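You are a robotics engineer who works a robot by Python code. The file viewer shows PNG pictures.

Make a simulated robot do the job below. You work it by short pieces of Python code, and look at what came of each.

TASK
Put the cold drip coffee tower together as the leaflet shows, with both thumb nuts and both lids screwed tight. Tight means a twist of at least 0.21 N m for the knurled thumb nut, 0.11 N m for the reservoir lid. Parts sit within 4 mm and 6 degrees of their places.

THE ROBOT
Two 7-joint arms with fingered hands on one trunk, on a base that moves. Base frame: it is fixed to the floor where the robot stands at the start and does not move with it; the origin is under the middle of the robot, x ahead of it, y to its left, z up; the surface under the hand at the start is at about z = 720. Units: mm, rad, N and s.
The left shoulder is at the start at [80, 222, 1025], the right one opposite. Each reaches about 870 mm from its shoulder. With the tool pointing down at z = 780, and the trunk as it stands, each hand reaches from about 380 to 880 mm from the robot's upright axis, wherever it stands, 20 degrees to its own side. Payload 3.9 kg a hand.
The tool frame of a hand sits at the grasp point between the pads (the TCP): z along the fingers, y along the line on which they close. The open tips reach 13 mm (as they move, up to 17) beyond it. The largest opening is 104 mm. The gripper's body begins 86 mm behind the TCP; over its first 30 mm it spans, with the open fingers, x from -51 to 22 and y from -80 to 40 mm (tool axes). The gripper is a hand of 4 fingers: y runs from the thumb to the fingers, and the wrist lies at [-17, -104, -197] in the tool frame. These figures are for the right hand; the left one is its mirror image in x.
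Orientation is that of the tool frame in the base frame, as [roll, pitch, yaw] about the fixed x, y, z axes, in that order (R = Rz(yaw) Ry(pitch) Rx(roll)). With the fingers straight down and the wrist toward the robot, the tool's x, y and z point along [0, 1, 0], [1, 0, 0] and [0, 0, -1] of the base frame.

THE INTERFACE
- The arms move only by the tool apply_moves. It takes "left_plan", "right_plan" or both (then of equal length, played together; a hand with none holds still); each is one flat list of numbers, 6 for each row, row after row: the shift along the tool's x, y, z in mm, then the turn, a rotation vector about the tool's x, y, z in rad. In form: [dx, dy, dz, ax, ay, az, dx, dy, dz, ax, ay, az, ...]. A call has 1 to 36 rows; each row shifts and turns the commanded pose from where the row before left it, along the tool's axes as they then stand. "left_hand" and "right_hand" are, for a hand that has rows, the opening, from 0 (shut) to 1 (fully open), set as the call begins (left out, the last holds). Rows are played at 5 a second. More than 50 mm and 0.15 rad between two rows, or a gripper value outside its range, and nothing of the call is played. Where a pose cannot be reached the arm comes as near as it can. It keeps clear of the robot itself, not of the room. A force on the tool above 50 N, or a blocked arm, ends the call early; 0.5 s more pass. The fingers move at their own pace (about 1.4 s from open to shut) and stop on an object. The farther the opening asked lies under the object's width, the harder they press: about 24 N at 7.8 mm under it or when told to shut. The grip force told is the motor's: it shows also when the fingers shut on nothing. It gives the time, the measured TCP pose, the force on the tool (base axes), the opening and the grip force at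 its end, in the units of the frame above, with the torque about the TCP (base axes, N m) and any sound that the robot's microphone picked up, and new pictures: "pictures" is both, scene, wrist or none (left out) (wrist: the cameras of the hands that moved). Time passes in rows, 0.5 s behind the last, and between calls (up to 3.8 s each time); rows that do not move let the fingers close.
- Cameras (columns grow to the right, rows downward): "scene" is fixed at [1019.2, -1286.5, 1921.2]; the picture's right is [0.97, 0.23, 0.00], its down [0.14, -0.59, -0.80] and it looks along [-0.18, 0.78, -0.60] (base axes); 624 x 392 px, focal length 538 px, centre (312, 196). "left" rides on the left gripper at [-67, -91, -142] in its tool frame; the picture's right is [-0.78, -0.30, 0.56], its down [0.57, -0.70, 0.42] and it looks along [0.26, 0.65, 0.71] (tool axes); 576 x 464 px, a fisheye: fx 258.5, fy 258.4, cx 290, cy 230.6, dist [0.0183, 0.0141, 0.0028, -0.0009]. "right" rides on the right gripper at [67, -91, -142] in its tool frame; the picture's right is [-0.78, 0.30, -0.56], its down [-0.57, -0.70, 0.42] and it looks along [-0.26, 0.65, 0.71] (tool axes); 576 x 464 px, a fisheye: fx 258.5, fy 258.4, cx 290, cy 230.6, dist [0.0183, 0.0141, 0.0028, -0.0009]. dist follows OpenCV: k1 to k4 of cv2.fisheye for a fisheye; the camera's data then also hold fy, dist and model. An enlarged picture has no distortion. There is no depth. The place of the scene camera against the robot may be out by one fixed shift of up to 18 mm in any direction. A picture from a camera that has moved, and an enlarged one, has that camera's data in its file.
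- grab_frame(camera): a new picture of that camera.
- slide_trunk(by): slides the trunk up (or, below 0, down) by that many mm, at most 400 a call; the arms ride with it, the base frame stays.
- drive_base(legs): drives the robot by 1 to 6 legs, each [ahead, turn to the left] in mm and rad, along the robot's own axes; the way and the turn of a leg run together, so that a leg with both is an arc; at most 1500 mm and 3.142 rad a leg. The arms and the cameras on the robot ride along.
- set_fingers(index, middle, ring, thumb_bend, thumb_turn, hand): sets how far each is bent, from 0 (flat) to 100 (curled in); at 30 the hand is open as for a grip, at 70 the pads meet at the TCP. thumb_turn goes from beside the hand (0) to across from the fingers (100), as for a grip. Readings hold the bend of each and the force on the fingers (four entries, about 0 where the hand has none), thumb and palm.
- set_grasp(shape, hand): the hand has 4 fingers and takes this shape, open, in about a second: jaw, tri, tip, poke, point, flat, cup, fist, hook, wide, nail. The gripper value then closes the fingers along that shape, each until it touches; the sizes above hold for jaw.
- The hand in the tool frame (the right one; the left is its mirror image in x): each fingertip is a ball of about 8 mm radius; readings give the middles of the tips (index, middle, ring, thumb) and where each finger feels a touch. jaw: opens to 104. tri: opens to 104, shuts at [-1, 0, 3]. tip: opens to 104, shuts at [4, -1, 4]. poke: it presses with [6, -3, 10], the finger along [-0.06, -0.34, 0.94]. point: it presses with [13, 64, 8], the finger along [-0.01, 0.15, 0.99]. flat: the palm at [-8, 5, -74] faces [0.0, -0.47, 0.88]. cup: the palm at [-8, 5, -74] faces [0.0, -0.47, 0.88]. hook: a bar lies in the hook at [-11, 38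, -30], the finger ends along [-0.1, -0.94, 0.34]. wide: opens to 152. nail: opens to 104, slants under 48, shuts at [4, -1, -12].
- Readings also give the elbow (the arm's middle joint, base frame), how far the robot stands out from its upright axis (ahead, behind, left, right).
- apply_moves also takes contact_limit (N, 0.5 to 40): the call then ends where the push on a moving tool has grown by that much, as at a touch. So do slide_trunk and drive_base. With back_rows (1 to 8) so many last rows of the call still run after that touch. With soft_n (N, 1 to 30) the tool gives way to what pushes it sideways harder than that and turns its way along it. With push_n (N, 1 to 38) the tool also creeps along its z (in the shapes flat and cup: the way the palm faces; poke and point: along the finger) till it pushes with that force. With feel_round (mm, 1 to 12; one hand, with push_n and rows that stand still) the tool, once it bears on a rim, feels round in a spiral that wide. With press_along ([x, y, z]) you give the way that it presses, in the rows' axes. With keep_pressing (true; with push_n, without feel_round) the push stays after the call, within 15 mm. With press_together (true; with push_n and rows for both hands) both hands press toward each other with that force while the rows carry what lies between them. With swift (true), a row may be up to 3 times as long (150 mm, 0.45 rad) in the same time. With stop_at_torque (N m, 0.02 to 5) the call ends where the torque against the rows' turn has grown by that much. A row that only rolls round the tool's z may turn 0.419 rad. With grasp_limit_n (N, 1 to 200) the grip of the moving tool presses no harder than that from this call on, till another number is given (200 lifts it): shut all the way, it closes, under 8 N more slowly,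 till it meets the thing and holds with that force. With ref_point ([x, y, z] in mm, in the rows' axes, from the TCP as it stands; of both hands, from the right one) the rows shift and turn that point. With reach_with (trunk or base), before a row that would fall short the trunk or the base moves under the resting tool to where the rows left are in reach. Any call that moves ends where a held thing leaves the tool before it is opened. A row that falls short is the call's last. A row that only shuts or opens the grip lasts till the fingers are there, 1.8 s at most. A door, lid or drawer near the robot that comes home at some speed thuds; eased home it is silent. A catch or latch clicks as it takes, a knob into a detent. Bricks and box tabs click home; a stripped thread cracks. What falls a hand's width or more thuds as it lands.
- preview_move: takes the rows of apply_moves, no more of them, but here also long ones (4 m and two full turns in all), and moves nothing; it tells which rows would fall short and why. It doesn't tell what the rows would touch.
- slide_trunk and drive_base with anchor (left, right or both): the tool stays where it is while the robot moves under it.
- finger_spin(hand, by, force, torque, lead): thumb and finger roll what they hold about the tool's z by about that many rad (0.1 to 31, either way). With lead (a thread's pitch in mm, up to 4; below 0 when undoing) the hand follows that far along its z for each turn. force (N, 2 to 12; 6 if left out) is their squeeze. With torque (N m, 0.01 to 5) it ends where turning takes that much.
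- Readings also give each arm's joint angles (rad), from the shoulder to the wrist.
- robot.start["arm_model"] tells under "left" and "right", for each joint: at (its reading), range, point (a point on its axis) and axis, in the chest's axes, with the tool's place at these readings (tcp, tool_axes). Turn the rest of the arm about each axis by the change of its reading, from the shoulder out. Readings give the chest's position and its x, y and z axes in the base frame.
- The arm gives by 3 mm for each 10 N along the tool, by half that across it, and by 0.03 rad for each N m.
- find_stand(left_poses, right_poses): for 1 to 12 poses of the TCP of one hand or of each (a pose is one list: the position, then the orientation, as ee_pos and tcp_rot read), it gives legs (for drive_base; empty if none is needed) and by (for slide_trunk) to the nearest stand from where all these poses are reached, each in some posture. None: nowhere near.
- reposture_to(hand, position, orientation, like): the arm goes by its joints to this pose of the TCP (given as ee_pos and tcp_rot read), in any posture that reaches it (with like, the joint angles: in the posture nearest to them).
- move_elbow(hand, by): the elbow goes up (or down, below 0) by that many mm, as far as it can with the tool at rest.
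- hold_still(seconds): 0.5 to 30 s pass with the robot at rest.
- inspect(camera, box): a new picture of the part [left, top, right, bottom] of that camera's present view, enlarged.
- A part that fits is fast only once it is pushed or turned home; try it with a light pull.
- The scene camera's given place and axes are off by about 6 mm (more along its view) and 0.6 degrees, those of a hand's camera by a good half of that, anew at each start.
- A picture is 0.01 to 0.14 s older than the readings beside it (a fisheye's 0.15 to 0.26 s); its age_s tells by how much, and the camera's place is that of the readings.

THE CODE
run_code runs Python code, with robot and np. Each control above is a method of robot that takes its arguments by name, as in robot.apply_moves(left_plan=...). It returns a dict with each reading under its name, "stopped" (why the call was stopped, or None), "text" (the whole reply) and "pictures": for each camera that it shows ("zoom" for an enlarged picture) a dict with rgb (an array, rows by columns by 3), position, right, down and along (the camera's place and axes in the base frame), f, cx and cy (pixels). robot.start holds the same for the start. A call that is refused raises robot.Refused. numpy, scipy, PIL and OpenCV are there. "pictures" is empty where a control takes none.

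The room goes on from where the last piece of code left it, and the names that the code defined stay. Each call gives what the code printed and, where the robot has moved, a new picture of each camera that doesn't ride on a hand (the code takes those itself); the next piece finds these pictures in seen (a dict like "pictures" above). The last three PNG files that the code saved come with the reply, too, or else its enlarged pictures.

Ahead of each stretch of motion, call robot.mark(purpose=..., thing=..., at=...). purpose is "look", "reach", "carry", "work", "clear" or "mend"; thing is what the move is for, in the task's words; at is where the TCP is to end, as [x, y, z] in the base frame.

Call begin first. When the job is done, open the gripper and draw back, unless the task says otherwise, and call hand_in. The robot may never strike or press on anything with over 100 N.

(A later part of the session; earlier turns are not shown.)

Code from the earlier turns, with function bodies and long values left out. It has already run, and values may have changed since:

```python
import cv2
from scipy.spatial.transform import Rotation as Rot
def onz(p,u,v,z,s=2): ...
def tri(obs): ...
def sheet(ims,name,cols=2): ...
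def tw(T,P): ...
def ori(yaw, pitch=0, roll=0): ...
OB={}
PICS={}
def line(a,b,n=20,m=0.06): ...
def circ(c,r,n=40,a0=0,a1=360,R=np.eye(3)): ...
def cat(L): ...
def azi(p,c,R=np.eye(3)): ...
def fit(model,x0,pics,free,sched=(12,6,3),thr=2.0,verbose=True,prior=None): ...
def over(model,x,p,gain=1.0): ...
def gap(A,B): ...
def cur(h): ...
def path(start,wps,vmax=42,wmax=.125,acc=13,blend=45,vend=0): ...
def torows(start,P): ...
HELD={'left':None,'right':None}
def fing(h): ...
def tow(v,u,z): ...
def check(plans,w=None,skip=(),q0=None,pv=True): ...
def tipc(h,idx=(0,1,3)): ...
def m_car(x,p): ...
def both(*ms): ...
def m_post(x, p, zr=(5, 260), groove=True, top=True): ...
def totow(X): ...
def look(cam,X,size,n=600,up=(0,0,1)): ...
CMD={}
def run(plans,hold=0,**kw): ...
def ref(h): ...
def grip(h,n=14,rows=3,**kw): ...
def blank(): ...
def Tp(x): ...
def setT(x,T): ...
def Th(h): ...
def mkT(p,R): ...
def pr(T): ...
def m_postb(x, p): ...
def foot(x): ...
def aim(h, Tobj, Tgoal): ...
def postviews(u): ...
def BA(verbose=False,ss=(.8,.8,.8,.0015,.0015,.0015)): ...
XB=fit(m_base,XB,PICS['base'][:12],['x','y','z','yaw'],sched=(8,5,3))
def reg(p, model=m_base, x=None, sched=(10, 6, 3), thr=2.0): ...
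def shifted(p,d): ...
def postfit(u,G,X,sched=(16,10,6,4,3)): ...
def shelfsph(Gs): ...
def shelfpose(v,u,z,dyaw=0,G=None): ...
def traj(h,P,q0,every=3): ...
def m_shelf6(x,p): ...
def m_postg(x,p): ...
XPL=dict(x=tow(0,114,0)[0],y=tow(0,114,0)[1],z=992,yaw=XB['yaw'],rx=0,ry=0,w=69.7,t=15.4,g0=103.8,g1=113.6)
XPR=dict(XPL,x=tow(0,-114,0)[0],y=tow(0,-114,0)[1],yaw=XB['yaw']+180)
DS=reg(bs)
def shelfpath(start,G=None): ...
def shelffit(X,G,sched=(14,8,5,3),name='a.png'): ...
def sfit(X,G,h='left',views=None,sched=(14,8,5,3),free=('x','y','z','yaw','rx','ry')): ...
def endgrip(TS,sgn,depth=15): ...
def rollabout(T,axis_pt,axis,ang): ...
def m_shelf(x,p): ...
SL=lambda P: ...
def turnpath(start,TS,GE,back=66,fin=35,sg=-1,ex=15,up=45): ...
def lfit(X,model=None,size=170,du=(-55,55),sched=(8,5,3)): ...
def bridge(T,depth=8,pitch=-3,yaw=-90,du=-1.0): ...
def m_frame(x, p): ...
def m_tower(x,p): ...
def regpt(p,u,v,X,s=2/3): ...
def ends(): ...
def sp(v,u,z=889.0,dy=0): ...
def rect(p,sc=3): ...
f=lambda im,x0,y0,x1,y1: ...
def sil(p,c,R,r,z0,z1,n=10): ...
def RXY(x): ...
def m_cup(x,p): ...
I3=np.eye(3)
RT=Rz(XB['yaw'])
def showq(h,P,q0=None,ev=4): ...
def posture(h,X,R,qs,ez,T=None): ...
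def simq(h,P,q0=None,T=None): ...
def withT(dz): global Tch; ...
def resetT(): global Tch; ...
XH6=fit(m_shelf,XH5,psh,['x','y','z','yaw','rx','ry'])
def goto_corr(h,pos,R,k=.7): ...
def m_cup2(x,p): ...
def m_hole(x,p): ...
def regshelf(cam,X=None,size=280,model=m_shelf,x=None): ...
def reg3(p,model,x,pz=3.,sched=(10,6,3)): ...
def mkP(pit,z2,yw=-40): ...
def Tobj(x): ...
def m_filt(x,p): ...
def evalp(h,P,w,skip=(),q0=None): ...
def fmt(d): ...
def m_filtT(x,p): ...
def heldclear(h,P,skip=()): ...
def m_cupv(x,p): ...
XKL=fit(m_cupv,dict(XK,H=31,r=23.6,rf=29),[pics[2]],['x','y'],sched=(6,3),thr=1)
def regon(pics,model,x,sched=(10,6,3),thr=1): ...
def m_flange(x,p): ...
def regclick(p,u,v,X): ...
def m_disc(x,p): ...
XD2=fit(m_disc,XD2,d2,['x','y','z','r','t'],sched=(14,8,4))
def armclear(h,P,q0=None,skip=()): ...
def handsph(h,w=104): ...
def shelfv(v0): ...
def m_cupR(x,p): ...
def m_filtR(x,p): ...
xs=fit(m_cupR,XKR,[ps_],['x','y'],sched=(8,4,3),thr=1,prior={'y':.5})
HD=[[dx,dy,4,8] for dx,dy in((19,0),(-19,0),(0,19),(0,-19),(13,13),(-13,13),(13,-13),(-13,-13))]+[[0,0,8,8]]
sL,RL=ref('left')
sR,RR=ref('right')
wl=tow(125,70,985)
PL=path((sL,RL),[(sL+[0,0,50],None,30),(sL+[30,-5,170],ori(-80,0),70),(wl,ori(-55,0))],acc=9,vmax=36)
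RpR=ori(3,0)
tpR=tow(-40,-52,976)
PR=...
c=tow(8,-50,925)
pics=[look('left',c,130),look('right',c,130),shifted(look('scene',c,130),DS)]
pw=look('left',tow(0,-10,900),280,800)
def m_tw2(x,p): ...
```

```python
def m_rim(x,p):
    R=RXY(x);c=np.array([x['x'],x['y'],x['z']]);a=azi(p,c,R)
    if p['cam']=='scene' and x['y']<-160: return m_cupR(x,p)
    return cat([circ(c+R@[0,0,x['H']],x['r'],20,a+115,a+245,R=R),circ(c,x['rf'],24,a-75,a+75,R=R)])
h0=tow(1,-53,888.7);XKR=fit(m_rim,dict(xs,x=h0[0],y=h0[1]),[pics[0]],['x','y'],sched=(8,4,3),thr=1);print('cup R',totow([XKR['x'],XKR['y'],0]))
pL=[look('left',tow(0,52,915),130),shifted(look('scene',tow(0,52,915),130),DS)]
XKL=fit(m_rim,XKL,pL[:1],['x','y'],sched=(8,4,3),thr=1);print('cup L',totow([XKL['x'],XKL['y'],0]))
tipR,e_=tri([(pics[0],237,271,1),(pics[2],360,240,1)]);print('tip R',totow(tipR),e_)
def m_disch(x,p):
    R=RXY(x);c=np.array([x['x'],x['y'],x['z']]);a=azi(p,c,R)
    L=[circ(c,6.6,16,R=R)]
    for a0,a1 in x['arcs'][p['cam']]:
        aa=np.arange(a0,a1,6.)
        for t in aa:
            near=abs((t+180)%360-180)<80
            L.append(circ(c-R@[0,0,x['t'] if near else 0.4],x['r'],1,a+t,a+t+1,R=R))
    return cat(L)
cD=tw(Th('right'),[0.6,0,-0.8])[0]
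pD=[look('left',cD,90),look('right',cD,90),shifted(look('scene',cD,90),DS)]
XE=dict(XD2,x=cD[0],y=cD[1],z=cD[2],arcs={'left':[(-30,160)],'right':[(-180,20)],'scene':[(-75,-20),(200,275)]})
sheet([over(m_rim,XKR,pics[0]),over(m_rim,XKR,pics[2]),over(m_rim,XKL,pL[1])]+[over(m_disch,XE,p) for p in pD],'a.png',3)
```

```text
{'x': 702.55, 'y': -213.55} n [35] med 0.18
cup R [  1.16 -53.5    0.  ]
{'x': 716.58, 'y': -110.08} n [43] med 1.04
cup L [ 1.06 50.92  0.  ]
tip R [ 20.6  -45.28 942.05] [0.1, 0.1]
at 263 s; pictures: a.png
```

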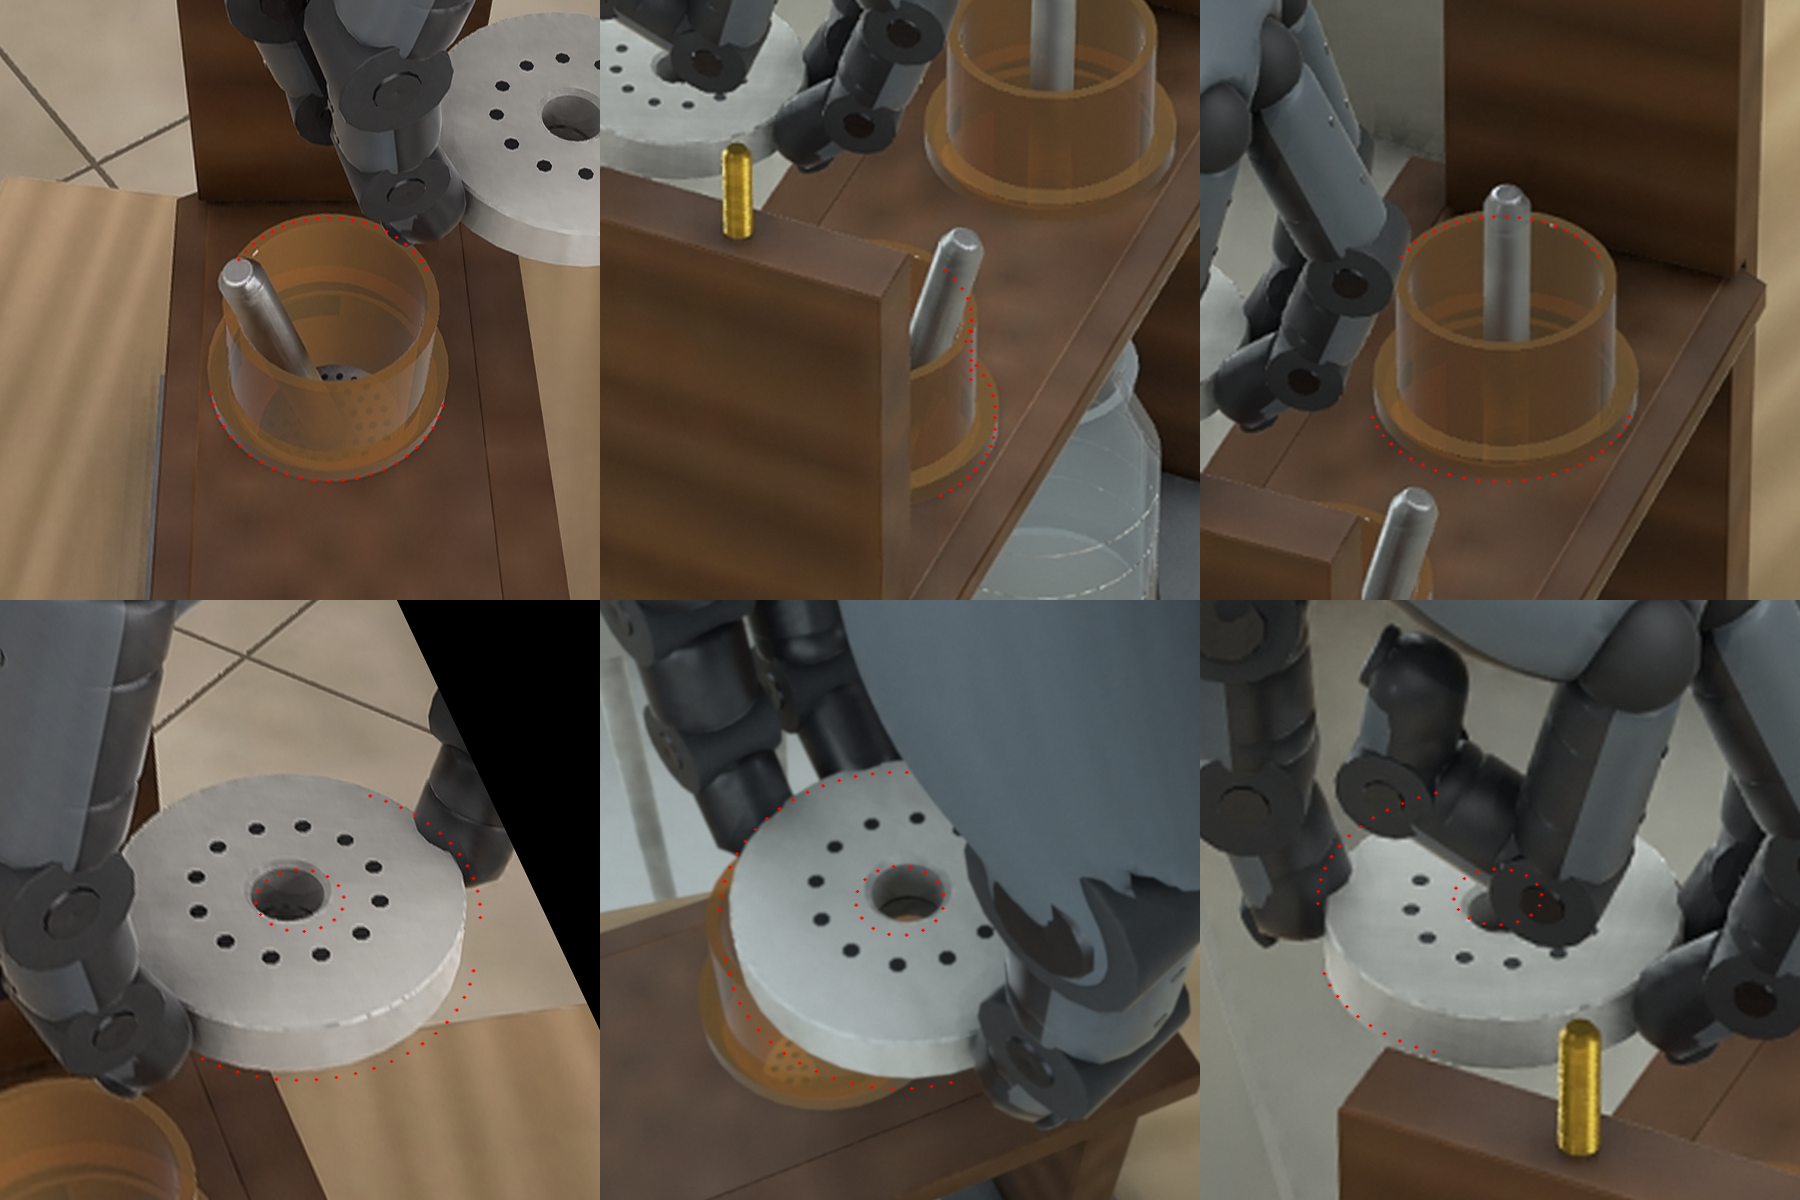

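```python
dL=RT@[0.3,1.3,0];pl0=shifted(pics[0],dL);pD[0]=shifted(look('left',cD,90),dL)
cupR=np.array([XKR['x'],XKR['y'],0])+dL;cupL=np.array([XKL['x'],XKL['y'],0])+dL
tipR,e_=tri([(pl0,237,271,1),(pics[2],360,240,1)]);print('tip R',totow(tipR),e_,'cup',totow(cupR))
d0,e_=tri([(pD[0],289,291,1),(pD[2],304,307,1)]);print(totow(d0),e_)
XE.update(x=d0[0],y=d0[1],z=d0[2],arcs={'left':[(-30,110),(150,240)],'right':[(-180,20)],'scene':[(-75,30),(235,275),(95,125)]})
XE=fit(m_disch,XE,[pD[0],pD[2]],['x','y','z','rx','ry'],sched=(6,4,3));print(totow([XE['x'],XE['y'],XE['z']]),tw(np.linalg.inv(Th('right')),[XE['x'],XE['y'],XE['z']]))
xr_=fit(m_disch,XE,[pD[1]],['x','y','z','rx','ry'],sched=(12,6,3),prior={'z':.3});print(tw(np.linalg.inv(Th('right')),[xr_['x'],xr_['y'],xr_['z']]))
sheet([over(m_disch,XE,pD[0]),over(m_disch,xr_,pD[1]),over(m_disch,XE,pD[2])],'a.png',3)
```

```text
tip R [ 20.64 -44.57 941.41] [0.4, 0.4] cup [  1.46 -52.2    0.  ]
[-41.37 -53.09 976.36] [0.4, 0.4]
{'x': 660.36, 'y': -207.48, 'z': 976.57, 'rx': -2.34, 'ry': 0.03} n [53, 30] med 0.46
[-41.46 -53.19 976.57] [[-0.93  1.01 -0.57]]
{'x': 660.31, 'y': -207.98, 'z': 976.8, 'rx': -2.02, 'ry': -0.67} n [41] med 0.3
[[-1.44  0.93 -0.8 ]]
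at 263 s; pictures: a.png
```

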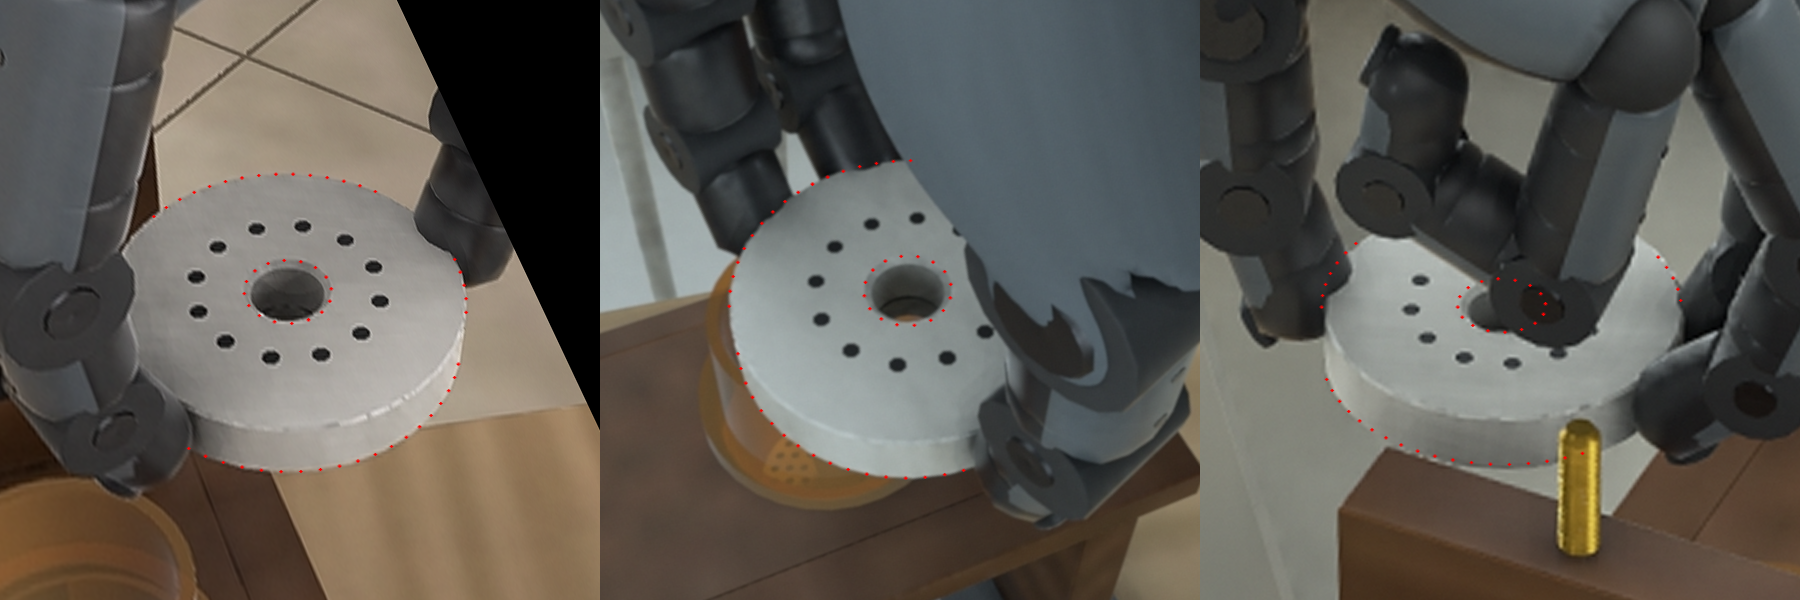

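```python
XE['rx']=-2.2;XE['ry']=-.3
dirv=(tipR-cupR)*[1,1,0];off=np.linalg.norm(dirv);dirv/=off;print(off)
def tiltR(deg): return Rot.from_rotvec(np.radians(deg)*np.cross([0,0,1],dirv)).as_matrix()
axs=tiltR(12.9)@[0,0,1]
def Tdisc(bottom,deg): R=tiltR(deg);return mkT(np.array(bottom)+R@[0,0,15.6],R)
p1,R1=aim('right',Tobj(XE),Tdisc(tipR+axs*4.5,6.5))
P=path(ref('right'),[(p1+[-8,-2,12],R1,15),(p1,R1)],vmax=20,wmax=.06,acc=7)
OB.pop('stemR');check({'right':P},w={'right':46},pv=False)
robot.mark(purpose='mend',thing='second filter',at=list(p1))
TRD=np.linalg.inv(Th('right'))@Tobj(XE)
r=run({'right':P},hold=1);fing('right')
Tn=Th('right')@TRD;rv=np.degrees(Rot.from_matrix(Tn[:3,:3]).as_rotvec());cD=Tn[:3,3]
pD=[shifted(look('left',cD-[0,0,8],90),dL),look('right',cD,90),shifted(look('scene',cD-[0,0,8],90),DS)]
XE2=fit(m_disch,dict(XE,x=cD[0],y=cD[1],z=cD[2],rx=rv[0],ry=rv[1]),[pD[0],pD[2]],['x','y','z','rx','ry'],sched=(8,4,3));print(cD,rv)
b=tw(Tobj(XE2),[0,0,-15.6])[0];print('bottom - tip',b-tipR,'wanted',axs*4.5)
sheet([over(m_disch,XE2,p) for p in pD],'a.png',3)
```

```text
20.647504071758696
rows 7 {('right', 'hand'): (20, 'postR', 25, 'row 1'), ('right', 'arm'): (121, 'studR', 15, 'row 7'), ('right', 'held'): (25, 'cupR', 8, 'row 7')} between arms 69
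   right end q [ 1.29  1.09 -1.62  1.88  0.97 -0.77  1.02] elbow [ 359. -395. 1288.] limit margin 0.35
t 264.8 stopped None
  right [724.7, -206.6, 960.5] yaw/pitch/roll 2.9 -6.4 0.9 F [-0.9, -1.0, -0.3] M [-0.02, -0.03, -0.03] w 44.9 gf 11.1 
    q [1.307, 1.1, -1.627, 1.892, 0.962, -0.775, 1.04] elbow [358.1, -397.0, 1289.3]
   miss [-1.27 -0.87 -0.36] [-0.15 -0.2  -0.13]
   {'right_touch': [[8.2, 25.0, 4.7], [-8.7, 24.8, 3.3], None, [-0.1, -25.6, 3.3]]}
right tips [[10.1, 29.9, 4.4], [-10.5, 30.3, 4.4], [-29.6, -4.9, -64.4], [0.2, -32.2, 3.1]] ff [5.7, 5.0, 0.1, 0.1, 10.3, 0.1] bend [52.0, 53.0, 100.0, 53.0, 100.0] tri
{'x': 725.54, 'y': -208.18, 'z': 962.24, 'rx': -2.03, 'ry': 8.03} n [38, 30] med 0.66
[ 725.81 -207.49  960.94] [-1.73  6.1  -0.23]
bottom - tip [ 0.3  -1.4   5.39] wanted [0.98 0.24 4.39]
at 265 s; pictures: scene, a.png
```

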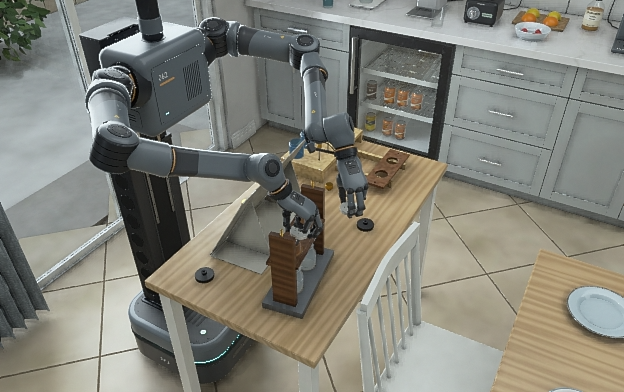

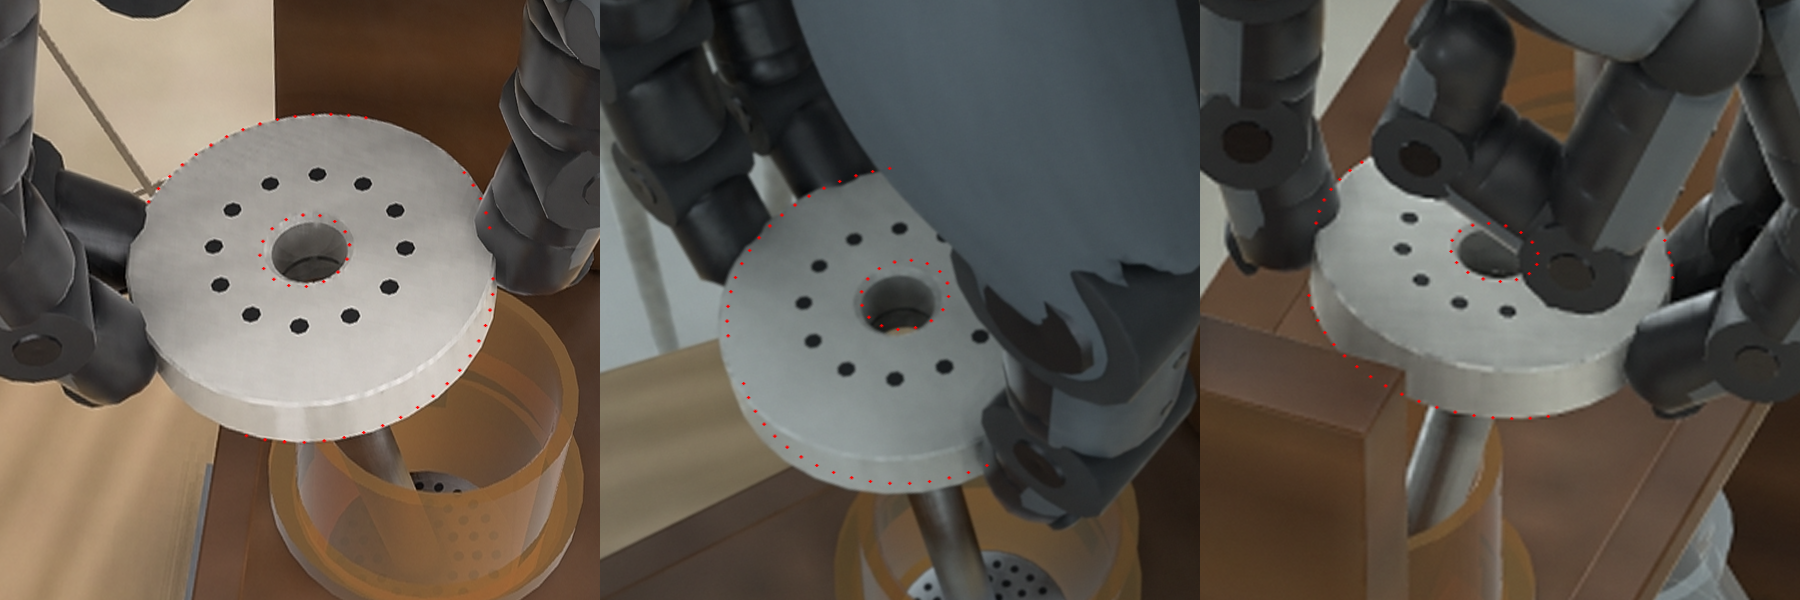

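```python
Tnow=Tobj(dict(x=725.3,y=-207.6,z=961.3,rx=-1.9,ry=6.5))
keys=[Tdisc(tipR+axs*1,7),Tdisc(tipR-axs*3,8),Tdisc(tipR-axs*7,8)]
b0=tipR-axs*7
for f in(.25,.5,.75,1):
    b=b0*(1-f)+f*np.r_[cupR[:2],0];b[2]=b0[2]-3*f;keys.append(Tdisc(b,8*(1-f)))
P=[aim('right',Tnow,K) for K in keys]
check({'right':P},w={'right':46},pv=False,skip=('cupR',))
robot.mark(purpose='mend',thing='second filter',at=list(P[-1][0]))
TRD=np.linalg.inv(Th('right'))@Tnow
r=run({'right':P},contact_limit=2.5);fing('right')
Tn=Th('right')@TRD;rv=np.degrees(Rot.from_matrix(Tn[:3,:3]).as_rotvec());cD=Tn[:3,3]
pD=[shifted(look('left',cD-[0,0,15],110),dL),look('right',cD-[0,0,10],110),shifted(look('scene',cD-[0,0,15],110),DS)]
XE2=fit(m_disch,dict(XE,x=cD[0],y=cD[1],z=cD[2],rx=rv[0],ry=rv[1]),[pD[0]],['x','y','rx','ry'],sched=(8,4,3));print(totow(cD),rv,totow([XE2['x'],XE2['y'],0]),totow(cupR))
sheet([over(m_disch,XE2,p) for p in pD],'a.png',3)
```

```text
rows 7 {('right', 'hand'): (14, 'postR', 25, 'row 7'), ('right', 'arm'): (112, 'studR', 15, 'row 3'), ('right', 'held'): (29, 'postR', 1, 'row 7')} between arms 68
   right end q [ 1.17  1.19 -1.61  1.99  0.67 -0.67  1.21] elbow [ 324. -415. 1273.] limit margin 0.53
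t 266.7 stopped None
  right [700.7, -210.1, 945.5] yaw/pitch/roll 2.9 0.1 2.2 F [0.2, -0.6, 0.0] M [0.02, -0.04, 0.02] w 44.9 gf 11.2 
    q [1.157, 1.196, -1.597, 1.993, 0.656, -0.682, 1.204] elbow [322.8, -414.7, 1270.4]
   miss [-2.45  0.74 -1.04] [-0.34 -0.01 -0.08]
   {'right_touch': [[8.3, 25.1, 4.5], [-8.4, 24.8, 4.6], None, [0.2, -26.6, 3.6]]}
right tips [[10.1, 29.9, 4.4], [-10.5, 30.3, 4.4], [-29.6, -4.9, -64.4], [0.2, -32.2, 3.1]] ff [5.6, 5.1, 0.0, 0.1, 10.4, 0.1] bend [52.0, 53.0, 100.0, 53.0, 100.0] tri
{'x': 701.13, 'y': -211.83, 'rx': -2.12, 'ry': -4.01} n [34] med 0.63
[ -0.5  -51.28 946.33] [-0.26  0.09 -0.01] [ -0.48 -51.99   0.  ] [  1.46 -52.2    0.  ]
at 267 s; pictures: scene, a.png
```

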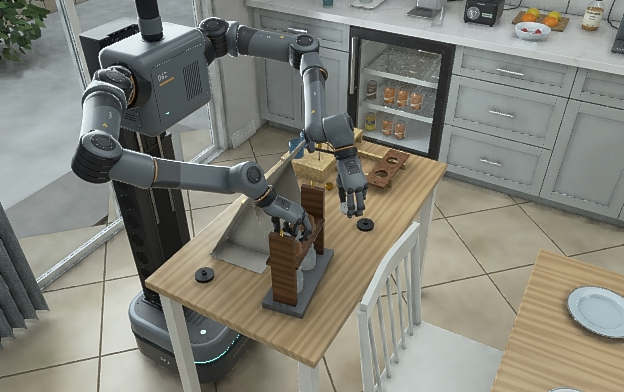

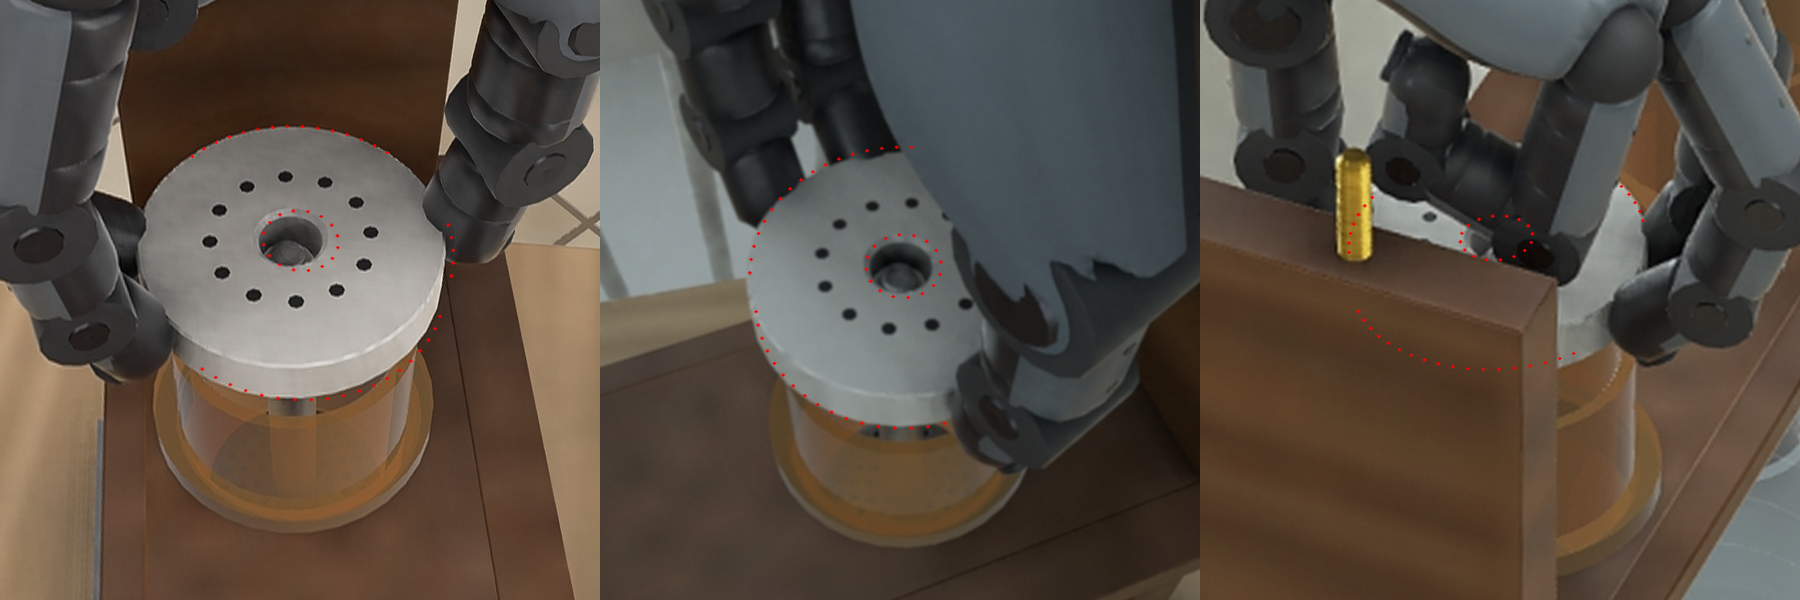

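```python
d0=onz(pD[0],291,238,946.3,1);print(totow(d0))
XE2=fit(m_disch,dict(XE,x=d0[0],y=d0[1],z=946.3,rx=0,ry=0),[pD[0]],['x','y'],sched=(4,3));print(totow([XE2['x'],XE2['y'],0]))
d=np.r_[cupR[:2]-[XE2['x'],XE2['y']],0];print(d)
s,Rs=ref('right');P=path((s,Rs),[(s+d+[0,0,-6],None,3),(s+d+[0,0,-20],None)],vmax=4.5,acc=4)
robot.mark(purpose='carry',thing='second white disc',at=list(P[-1][0]+[0,0,2]))
r=run({'right':P},contact_limit=3);fing('right');Tn=Th('right')@TRD;print(totow(Tn[:3,3]))
c=tow(1,-52,920)
pD=[shifted(look('left',c,110),dL),look('right',c,110),shifted(look('scene',c,110),DS)]
XE3=dict(XE,x=cupR[0],y=cupR[1],z=928.8,rx=0,ry=0)
sheet([over(m_disch,XE3,p) for p in pD],'a.png',3)
```

```text
[  1.12 -52.53 946.3 ]
{'x': 702.73, 'y': -212.73} n [50] med 0.56
[  1.23 -52.66   0.  ]
[0.29 0.43 0.  ]
t 268.6 stopped stopped in row 6 (right hand): the force on the tool changed by as much as was asked; the commanded pose now lies on the row's line, as far along as the tool got
  right [705.0, -211.1, 929.2] yaw/pitch/roll 2.9 0.1 2.2 F [1.3, -0.1, 0.3] M [0.0, -0.03, 0.01] w 44.7 gf 11.1 
    q [1.122, 1.169, -1.595, 1.958, 0.62, -0.667, 1.215] elbow [322.9, -411.1, 1261.0]
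   {'right_touch': [[8.3, 25.4, 4.3], [-8.9, 24.8, 3.7], None, [0.2, -27.1, 2.9]], 'stopped in row 6 (right hand)': "the force on the tool changed by as much as was asked; the commanded pose now lies on the row's line, as far along as the tool got"}
right tips [[10.1, 29.9, 4.4], [-10.5, 30.3, 4.4], [-29.8, -4.1, -63.9], [-0.5, -32.9, 2.6]] ff [5.9, 5.3, 0.1, 0.1, 10.6, 0.0] bend [52.0, 53.0, 100.0, 53.0, 100.0] tri
[  3.9  -51.69 930.03]
at 269 s; pictures: scene, a.png
```

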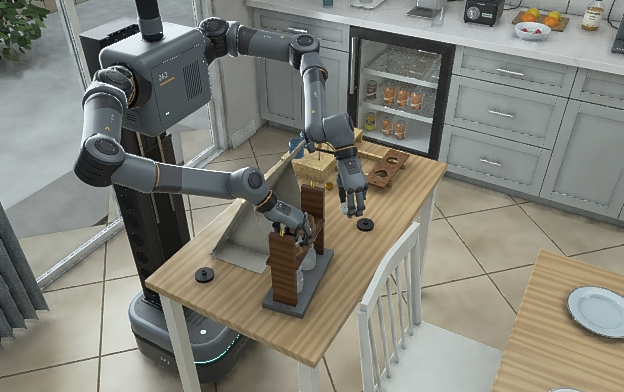

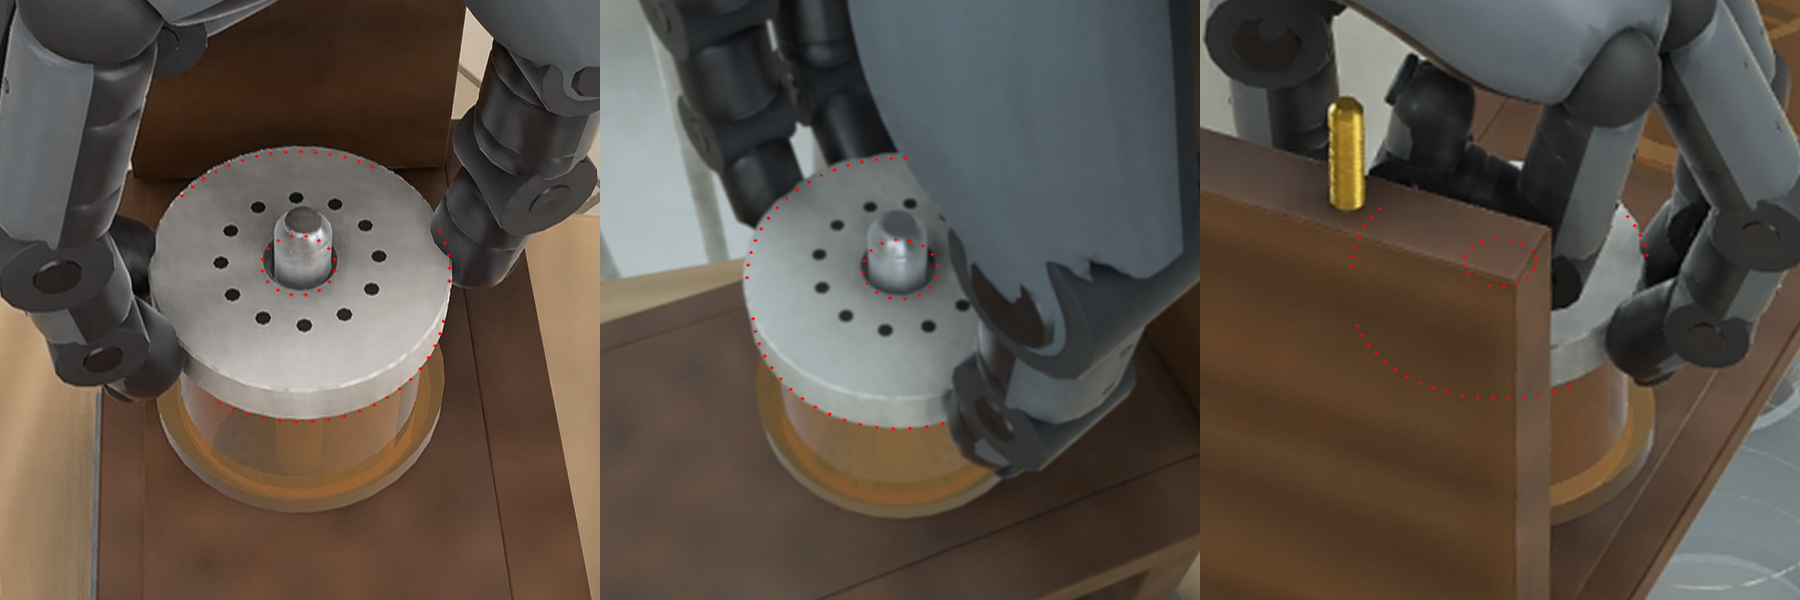

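```python
tipL,e_=tri([(shifted(pL[0],dL),(1197-800)*.75,376*.75,1),(pL[1],306,194,1)]);print('tip L',totow(tipL),e_,totow(cupL))
robot.mark(purpose='work',thing='second white disc',at=list(cur('right')[0]))
r=run({'right':[ref('right')]*3},push_n=6);print(totow((Th('right')@TRD)[:3,3]))
HELD['right']=None;OB['discR']=(tow(1,-52,925),RT,(25,25,5));OB['stemR']=(tow(1,-52,936),RT,(5,5,6))
sR,RR=cur('right');sL,RL=ref('left')
PR=[(sR,RR)]*2+path((sR,RR),[(sR+[0,0,45],None,15),(tow(-95,-55,980),ori(6,0),45),((555,-285,945),ori(8,0))],acc=9,vmax=36)
RpL=ori(-20,0);tpL=np.r_[tipL[:2],968]-RpL@[3,0,0]
PL=[(sL,RL)]*6+path((sL,RL),[(tow(50,53,978),ori(-28,0),40),(tpL,RpL)],acc=7,vmax=28)
q=check({'left':PL,'right':PR},w={'left':46,'right':66},skip=('discR','stemR','cupR'),pv=False);print(fmt(evalp('left',PL,46)));print(fmt(evalp('right',PR,66,('discR','stemR','cupR'))))
```

```text
tip L [  0.91  54.82 941.85] [0.1, 0.1] [ 1.36 52.22  0.  ]
t 269.5 stopped None
  right [703.4, -211.0, 929.4] yaw/pitch/roll 2.9 0.1 2.2 F [-0.7, -0.1, 5.7] M [-0.05, 0.02, -0.02] w 44.7 gf 10.8 
    q [1.117, 1.166, -1.593, 1.955, 0.614, -0.665, 1.216] elbow [326.0, -411.8, 1260.3]
   {'right_mean force': [0.38, -0.21, 3.59], 'right_touch': [[7.9, 25.0, 4.1], [-8.8, 24.6, 3.4], None, [0.3, -26.7, 2.9]]}
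[  2.3  -51.8  930.23]
rows 16 {('left', 'hand'): (16, 'postL', 25, 'row 15'), ('left', 'arm'): (120, 'studL', 15, 'row 11'), ('left', 'held'): (10, 'stemL', 8, 'row 16'), ('right', 'hand'): (11, 'studR', 6, 'row 1'), ('right', 'arm'): (103, 'studR', 15, 'row 1')} between arms 97
   left end q [ 1.25  0.67 -1.53  1.86  0.61 -1.26  1.63] elbow [ 617.  287. 1230.] limit margin 0.65
   right end q [ 0.97  1.71 -1.66  2.33  0.41 -0.45  1.15] elbow [ 182. -437. 1325.] limit margin 0.15
J4 1.86 J6 0.68 dq 0.2 lim 0.65 cl 16 em 0.0008 q [ 1.25  0.67 -1.53  1.86  0.61 -1.26  1.63] el [ 617.  287. 1230.]
J4 2.37 J6 0.45 dq 0.12 lim 0.15 cl 11 em 0.0008 q [ 0.97  1.71 -1.66  2.33  0.41 -0.45  1.15] el [ 182. -437. 1325.]
at 269 s; pictures: scene
```

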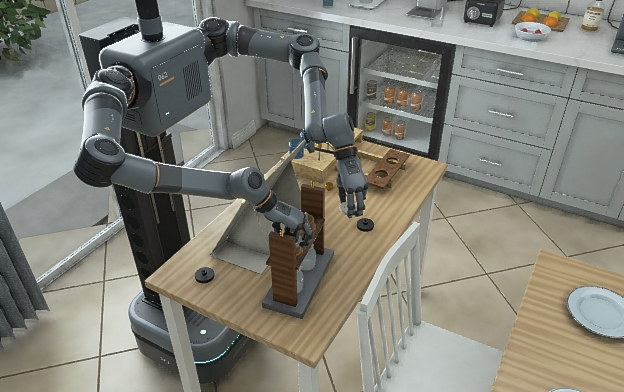

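```python
PR=[(sR+[0,0,3],RR)]*2+PR[2:]
robot.mark(purpose='carry',thing='first white disc',at=list(tpL))
r=run({'left':PL,'right':PR},hold=1,right_hand=0.62);CMD.pop('right',None);fing('left')
dr=reg(look('right',tow(0,0,888),280),m_shelf,XH6);print(dr)
cD=tw(Th('left'),[3,0,0.3])[0]
pD=[look('left',cD-[0,0,8],100),shifted(look('right',cD-[0,0,15],110),dr),shifted(look('scene',cD-[0,0,15],110),DS)]
XE=dict(XE,x=cD[0],y=cD[1],z=cD[2],rx=0,ry=0,arcs={'left':[(-15,170)],'right':[(-40,70),(150,215)],'scene':[(-75,20),(200,275)]})
sheet([over(both((m_disch,XE),(m_flange,dict(XKL,x=cupL[0],y=cupL[1]))),XE,p) for p in pD]+[shifted(look('right',tow(0,-52,915),130),dr),look('scene',tow(0,0,900),250),look('left',tow(0,-52,915),130)],'a.png',3)
```

```text
t 273.3 stopped None
  left [715.0, -110.2, 967.0] yaw/pitch/roll -19.8 0.3 0.5 F [-0.7, -0.2, -0.4] M [0.02, 0.0, -0.01] w 44.1 gf 11.3 
    q [1.236, 0.649, -1.518, 1.859, 0.595, -1.283, 1.63] elbow [618.1, 283.4, 1226.2]
  right [554.8, -285.7, 942.3] yaw/pitch/roll 7.6 0.1 0.2 F [0.3, 0.5, 0.3] M [0.02, 0.03, -0.02] w 65.6 gf 0.0 
    q [0.925, 1.707, -1.635, 2.321, 0.38, -0.436, 1.169] elbow [182.9, -439.1, 1324.2]
   miss [-0.93 -1.19 -1.  ] [ 0.34 -0.4   0.19]
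   miss [-0.2 -0.7 -2.7] [ 0.19 -0.12 -0.43]
   {'left_touch': [[-7.0, 23.6, 4.4], [11.3, 25.9, 4.2], None, [1.3, -26.1, 2.6]]}
left tips [[-9.9, 29.1, 4.0], [11.0, 31.2, 4.4], [29.9, -4.0, -63.6], [1.3, -31.3, 3.0]] ff [5.1, 5.1, 0.0, 0.0, 10.4, 0.0] bend [54.0, 52.0, 100.0, 53.0, 100.0] tri
[ 0.21 -0.77  0.  ]
at 273 s; pictures: scene, a.png
```

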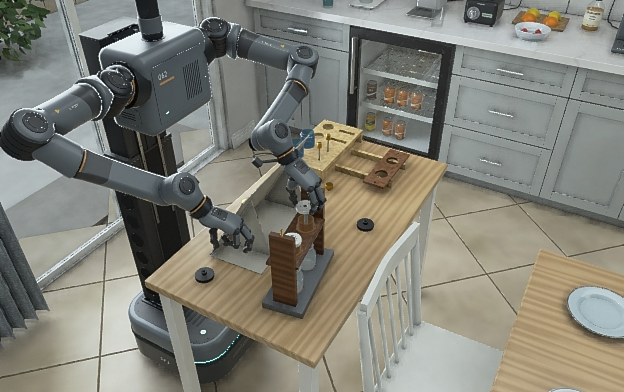

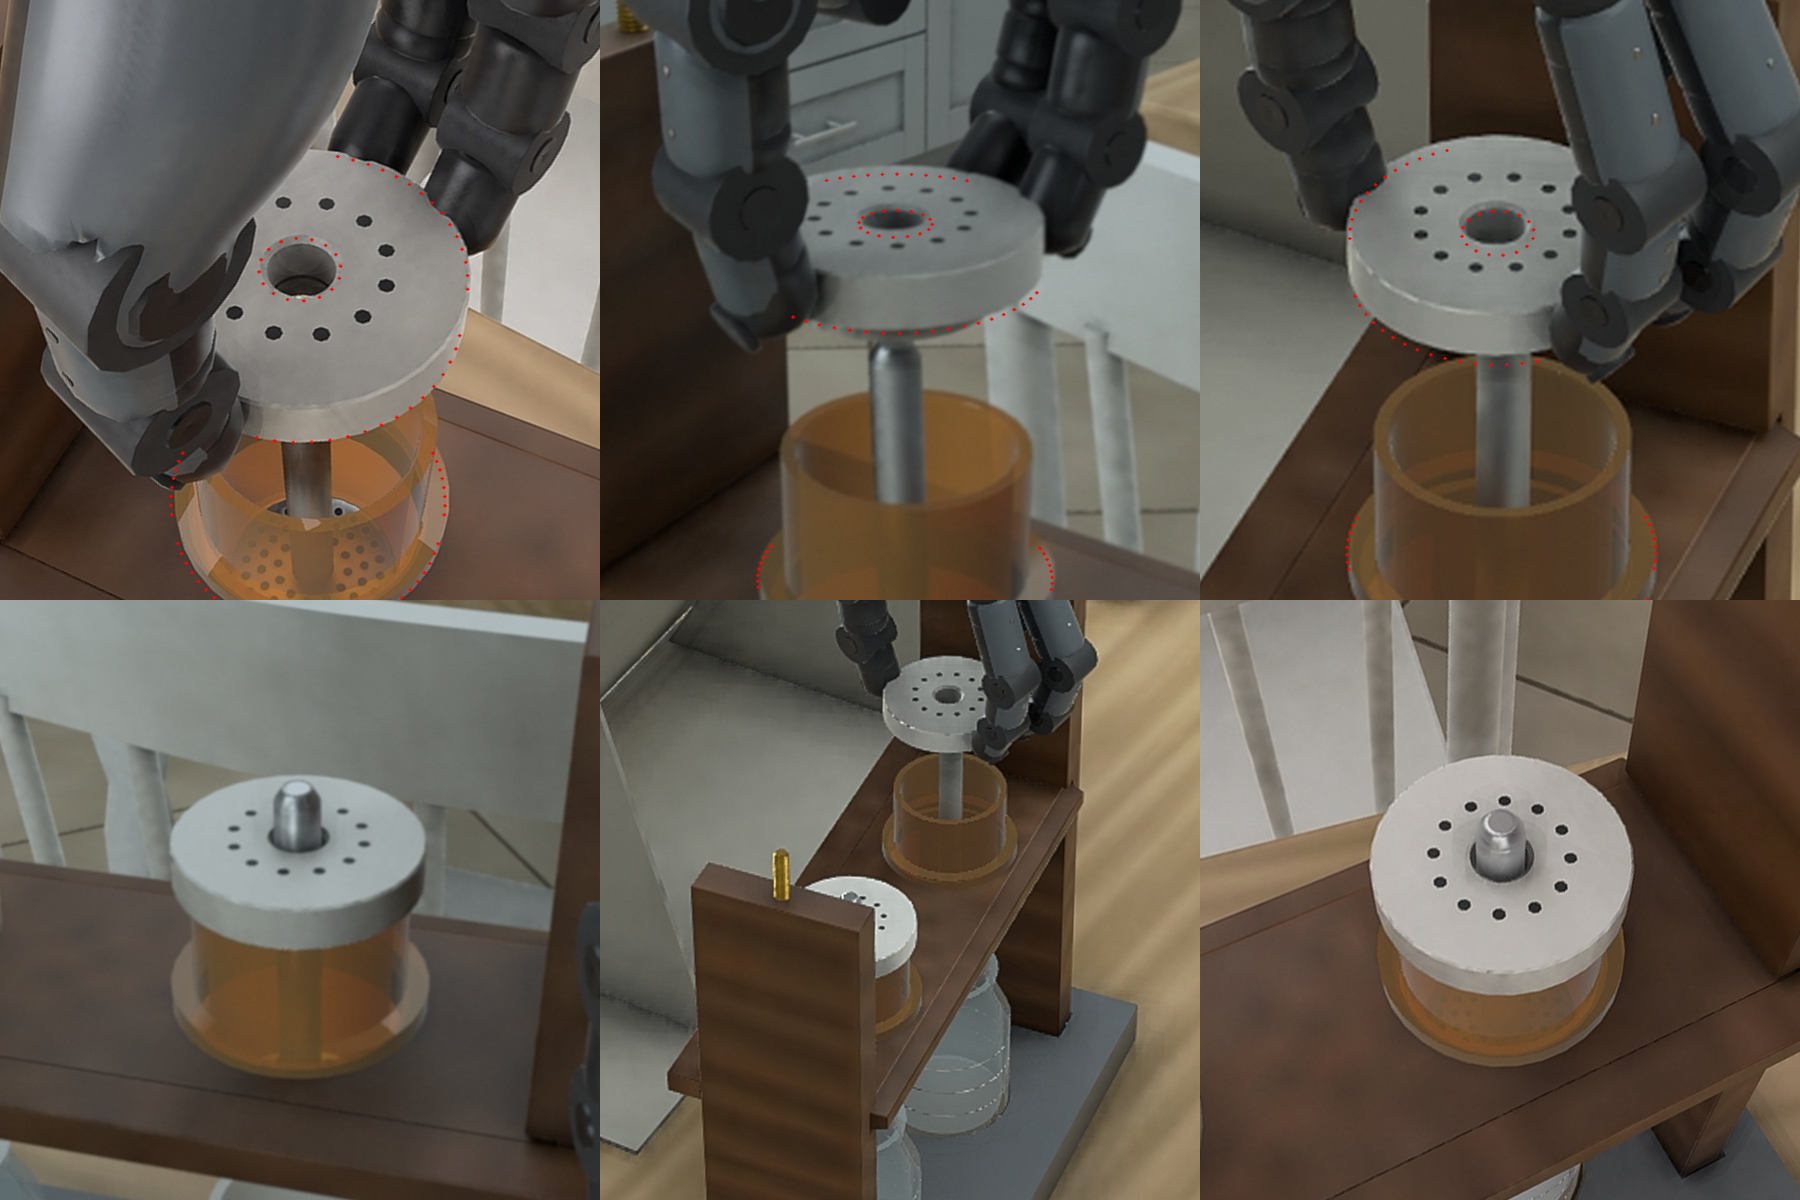

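```python
d0,e_=tri([(pD[1],294,217,1),(pD[2],293,222,1)]);print(totow(d0),e_)
XE2=fit(m_disch,dict(XE,x=d0[0],y=d0[1],z=d0[2]),pD[1:],['x','y','z','rx','ry'],sched=(5,3));print(totow([XE2['x'],XE2['y'],XE2['z']]))
tipL2,e_=tri([(pD[1],296,343,1),(pL[1],306,194,1)]);print(totow(tipL2),e_)
tipL=(tipL+tipL2)/2;To=Tobj(XE2);TLD=np.linalg.inv(Th('left'))@To
keys=[mkT(np.r_[tipL[:2],z],I3) for z in(964,960,956,952,948)]+[mkT(np.r_[(tipL[:2]+cupL[:2])/2,944],I3)]+[mkT(np.r_[cupL[:2],z],I3) for z in(940,936,932,929,927)]
P=[aim('left',To,K) for K in keys]
check({'left':P},w={'left':46},pv=False,skip=('cupL','stemL'))
robot.mark(purpose='carry',thing='first white disc',at=list(P[-1][0]+[0,0,2.5]))
r=run({'left':P},contact_limit=3);fing('left');print(totow((Th('left')@TLD)[:3,3]))
c=tow(1,52,920)
pD=[look('left',c,110),shifted(look('right',c,110),dr),shifted(look('scene',c,110),DS)]
XE3=dict(XE,x=cupL[0],y=cupL[1],z=929.5,rx=0,ry=0)
sheet([over(m_disch,XE3,p) for p in pD],'a.png',3)
```

```text
[ -0.74  53.41 968.54] [0.4, 0.4]
{'x': 715.22, 'y': -106.32, 'z': 968.04, 'rx': 0.81, 'ry': -1.27} n [41, 43] med 0.66
[ -0.79  54.46 968.04]
[  1.07  54.04 942.39] [0.1, 0.1]
rows 11 {('left', 'hand'): (14, 'postL', 25, 'row 2'), ('left', 'arm'): (100, 'studL', 15, 'row 11'), ('left', 'held'): (22, 'shelf', 8, 'row 11')} between arms 115
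   left end q [ 1.18  0.61 -1.55  1.77  0.55 -1.2   1.64] elbow [ 611.  282. 1206.] limit margin 0.67
t 276.1 stopped stopped in row 11 (left hand): the force on the tool changed by as much as was asked; the commanded pose now lies on the row's line, as far along as the tool got
  left [716.3, -113.3, 929.8] yaw/pitch/roll -19.4 -0.7 -0.7 F [0.5, 0.2, 1.0] M [-0.02, -0.01, 0.01] w 44.1 gf 11.0 
    q [1.178, 0.604, -1.539, 1.772, 0.548, -1.22, 1.641] elbow [610.9, 277.0, 1204.4]
   {'left_touch': [[-6.9, 24.2, 4.4], [11.0, 25.2, 4.8], None, [-0.7, -26.1, 2.3]], 'stopped in row 11 (left hand)': "the force on the tool changed by as much as was asked; the commanded pose now lies on the row's line, as far along as the tool got"}
left tips [[-9.9, 29.1, 4.0], [11.0, 31.2, 4.4], [29.9, -4.0, -63.6], [0.1, -32.4, 3.6]] ff [4.8, 5.7, 0.0, 0.1, 10.7, 0.1] bend [54.0, 52.0, 100.0, 53.0, 100.0] tri
[  0.91  51.58 930.78]
at 276 s; pictures: scene, a.png
```

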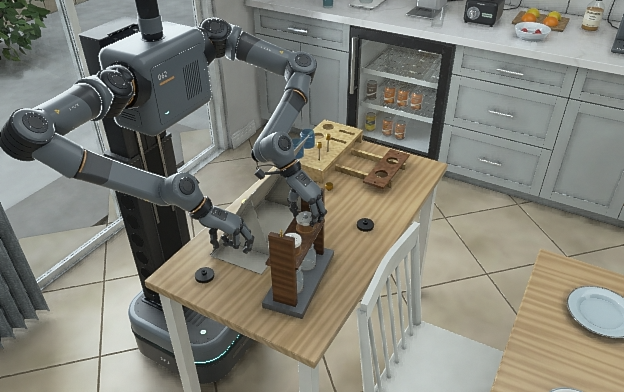

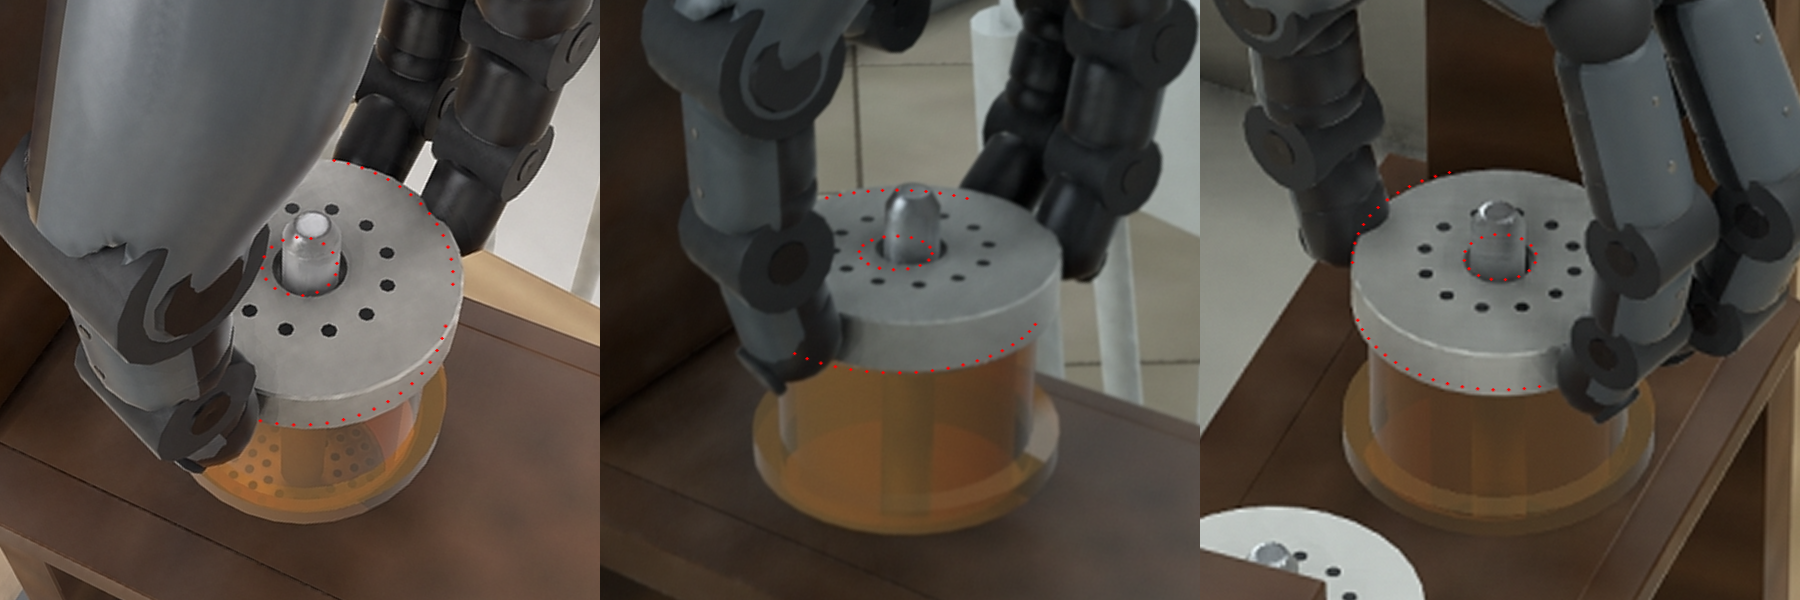

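```python
def m_top(x,p):
    T=Tp(x);R=T[:3,:3];c=T[:3,3];f=lambda v,u,z=0:c+R@np.array([v,u,z]);w,l,th=x['W']/2,x['L']/2,x['th'];cl=R.T@(p['P0']-c);L=[]
    for s in(-1,1):
        L.append(line(f(s*w,-l,-th if s*cl[0]>w else 0),f(s*w,l,-th if s*cl[0]>w else 0),30));L.append(line(f(-w,s*l,-th if s*cl[1]>l else 0),f(w,s*l,-th if s*cl[1]>l else 0),12))
        h=f(0,s*x['hu']);aa=azi(p,h,R);L.append(circ(h,x['hr'],20,aa-80,aa+80,R));h=f(0,s*x['su']);aa=azi(p,h,R);L.append(circ(h,x['sr'],6,aa-80,aa+80,R))
    return cat(L)
XT=dict(x=899,y=463,z=756,yaw=-17,rx=0,ry=0,W=84,L=256,th=10,hu=52,hr=22,su=114,sr=4)
pt=shifted(look('scene',(899,463,752),260,900),DS)
XT=fit(m_top,XT,[pt],['x','y','yaw','W','L','hr','sr','su','hu'],sched=(14,8,4,3))
old=[p for p in PICS['tb']]
sheet([over(m_top,XT,pt)]+[cv2.resize(over(m_top,XT,p),(900,900)) for p in old],'a.png',2)
```

```text
{'x': 900.88, 'y': 465.78, 'yaw': -16.94, 'W': 83.96, 'L': 262.41, 'hr': 27.35, 'sr': 6.61, 'su': 114.27, 'hu': 51.42} n [122] med 0.25
at 276 s; pictures: a.png
```

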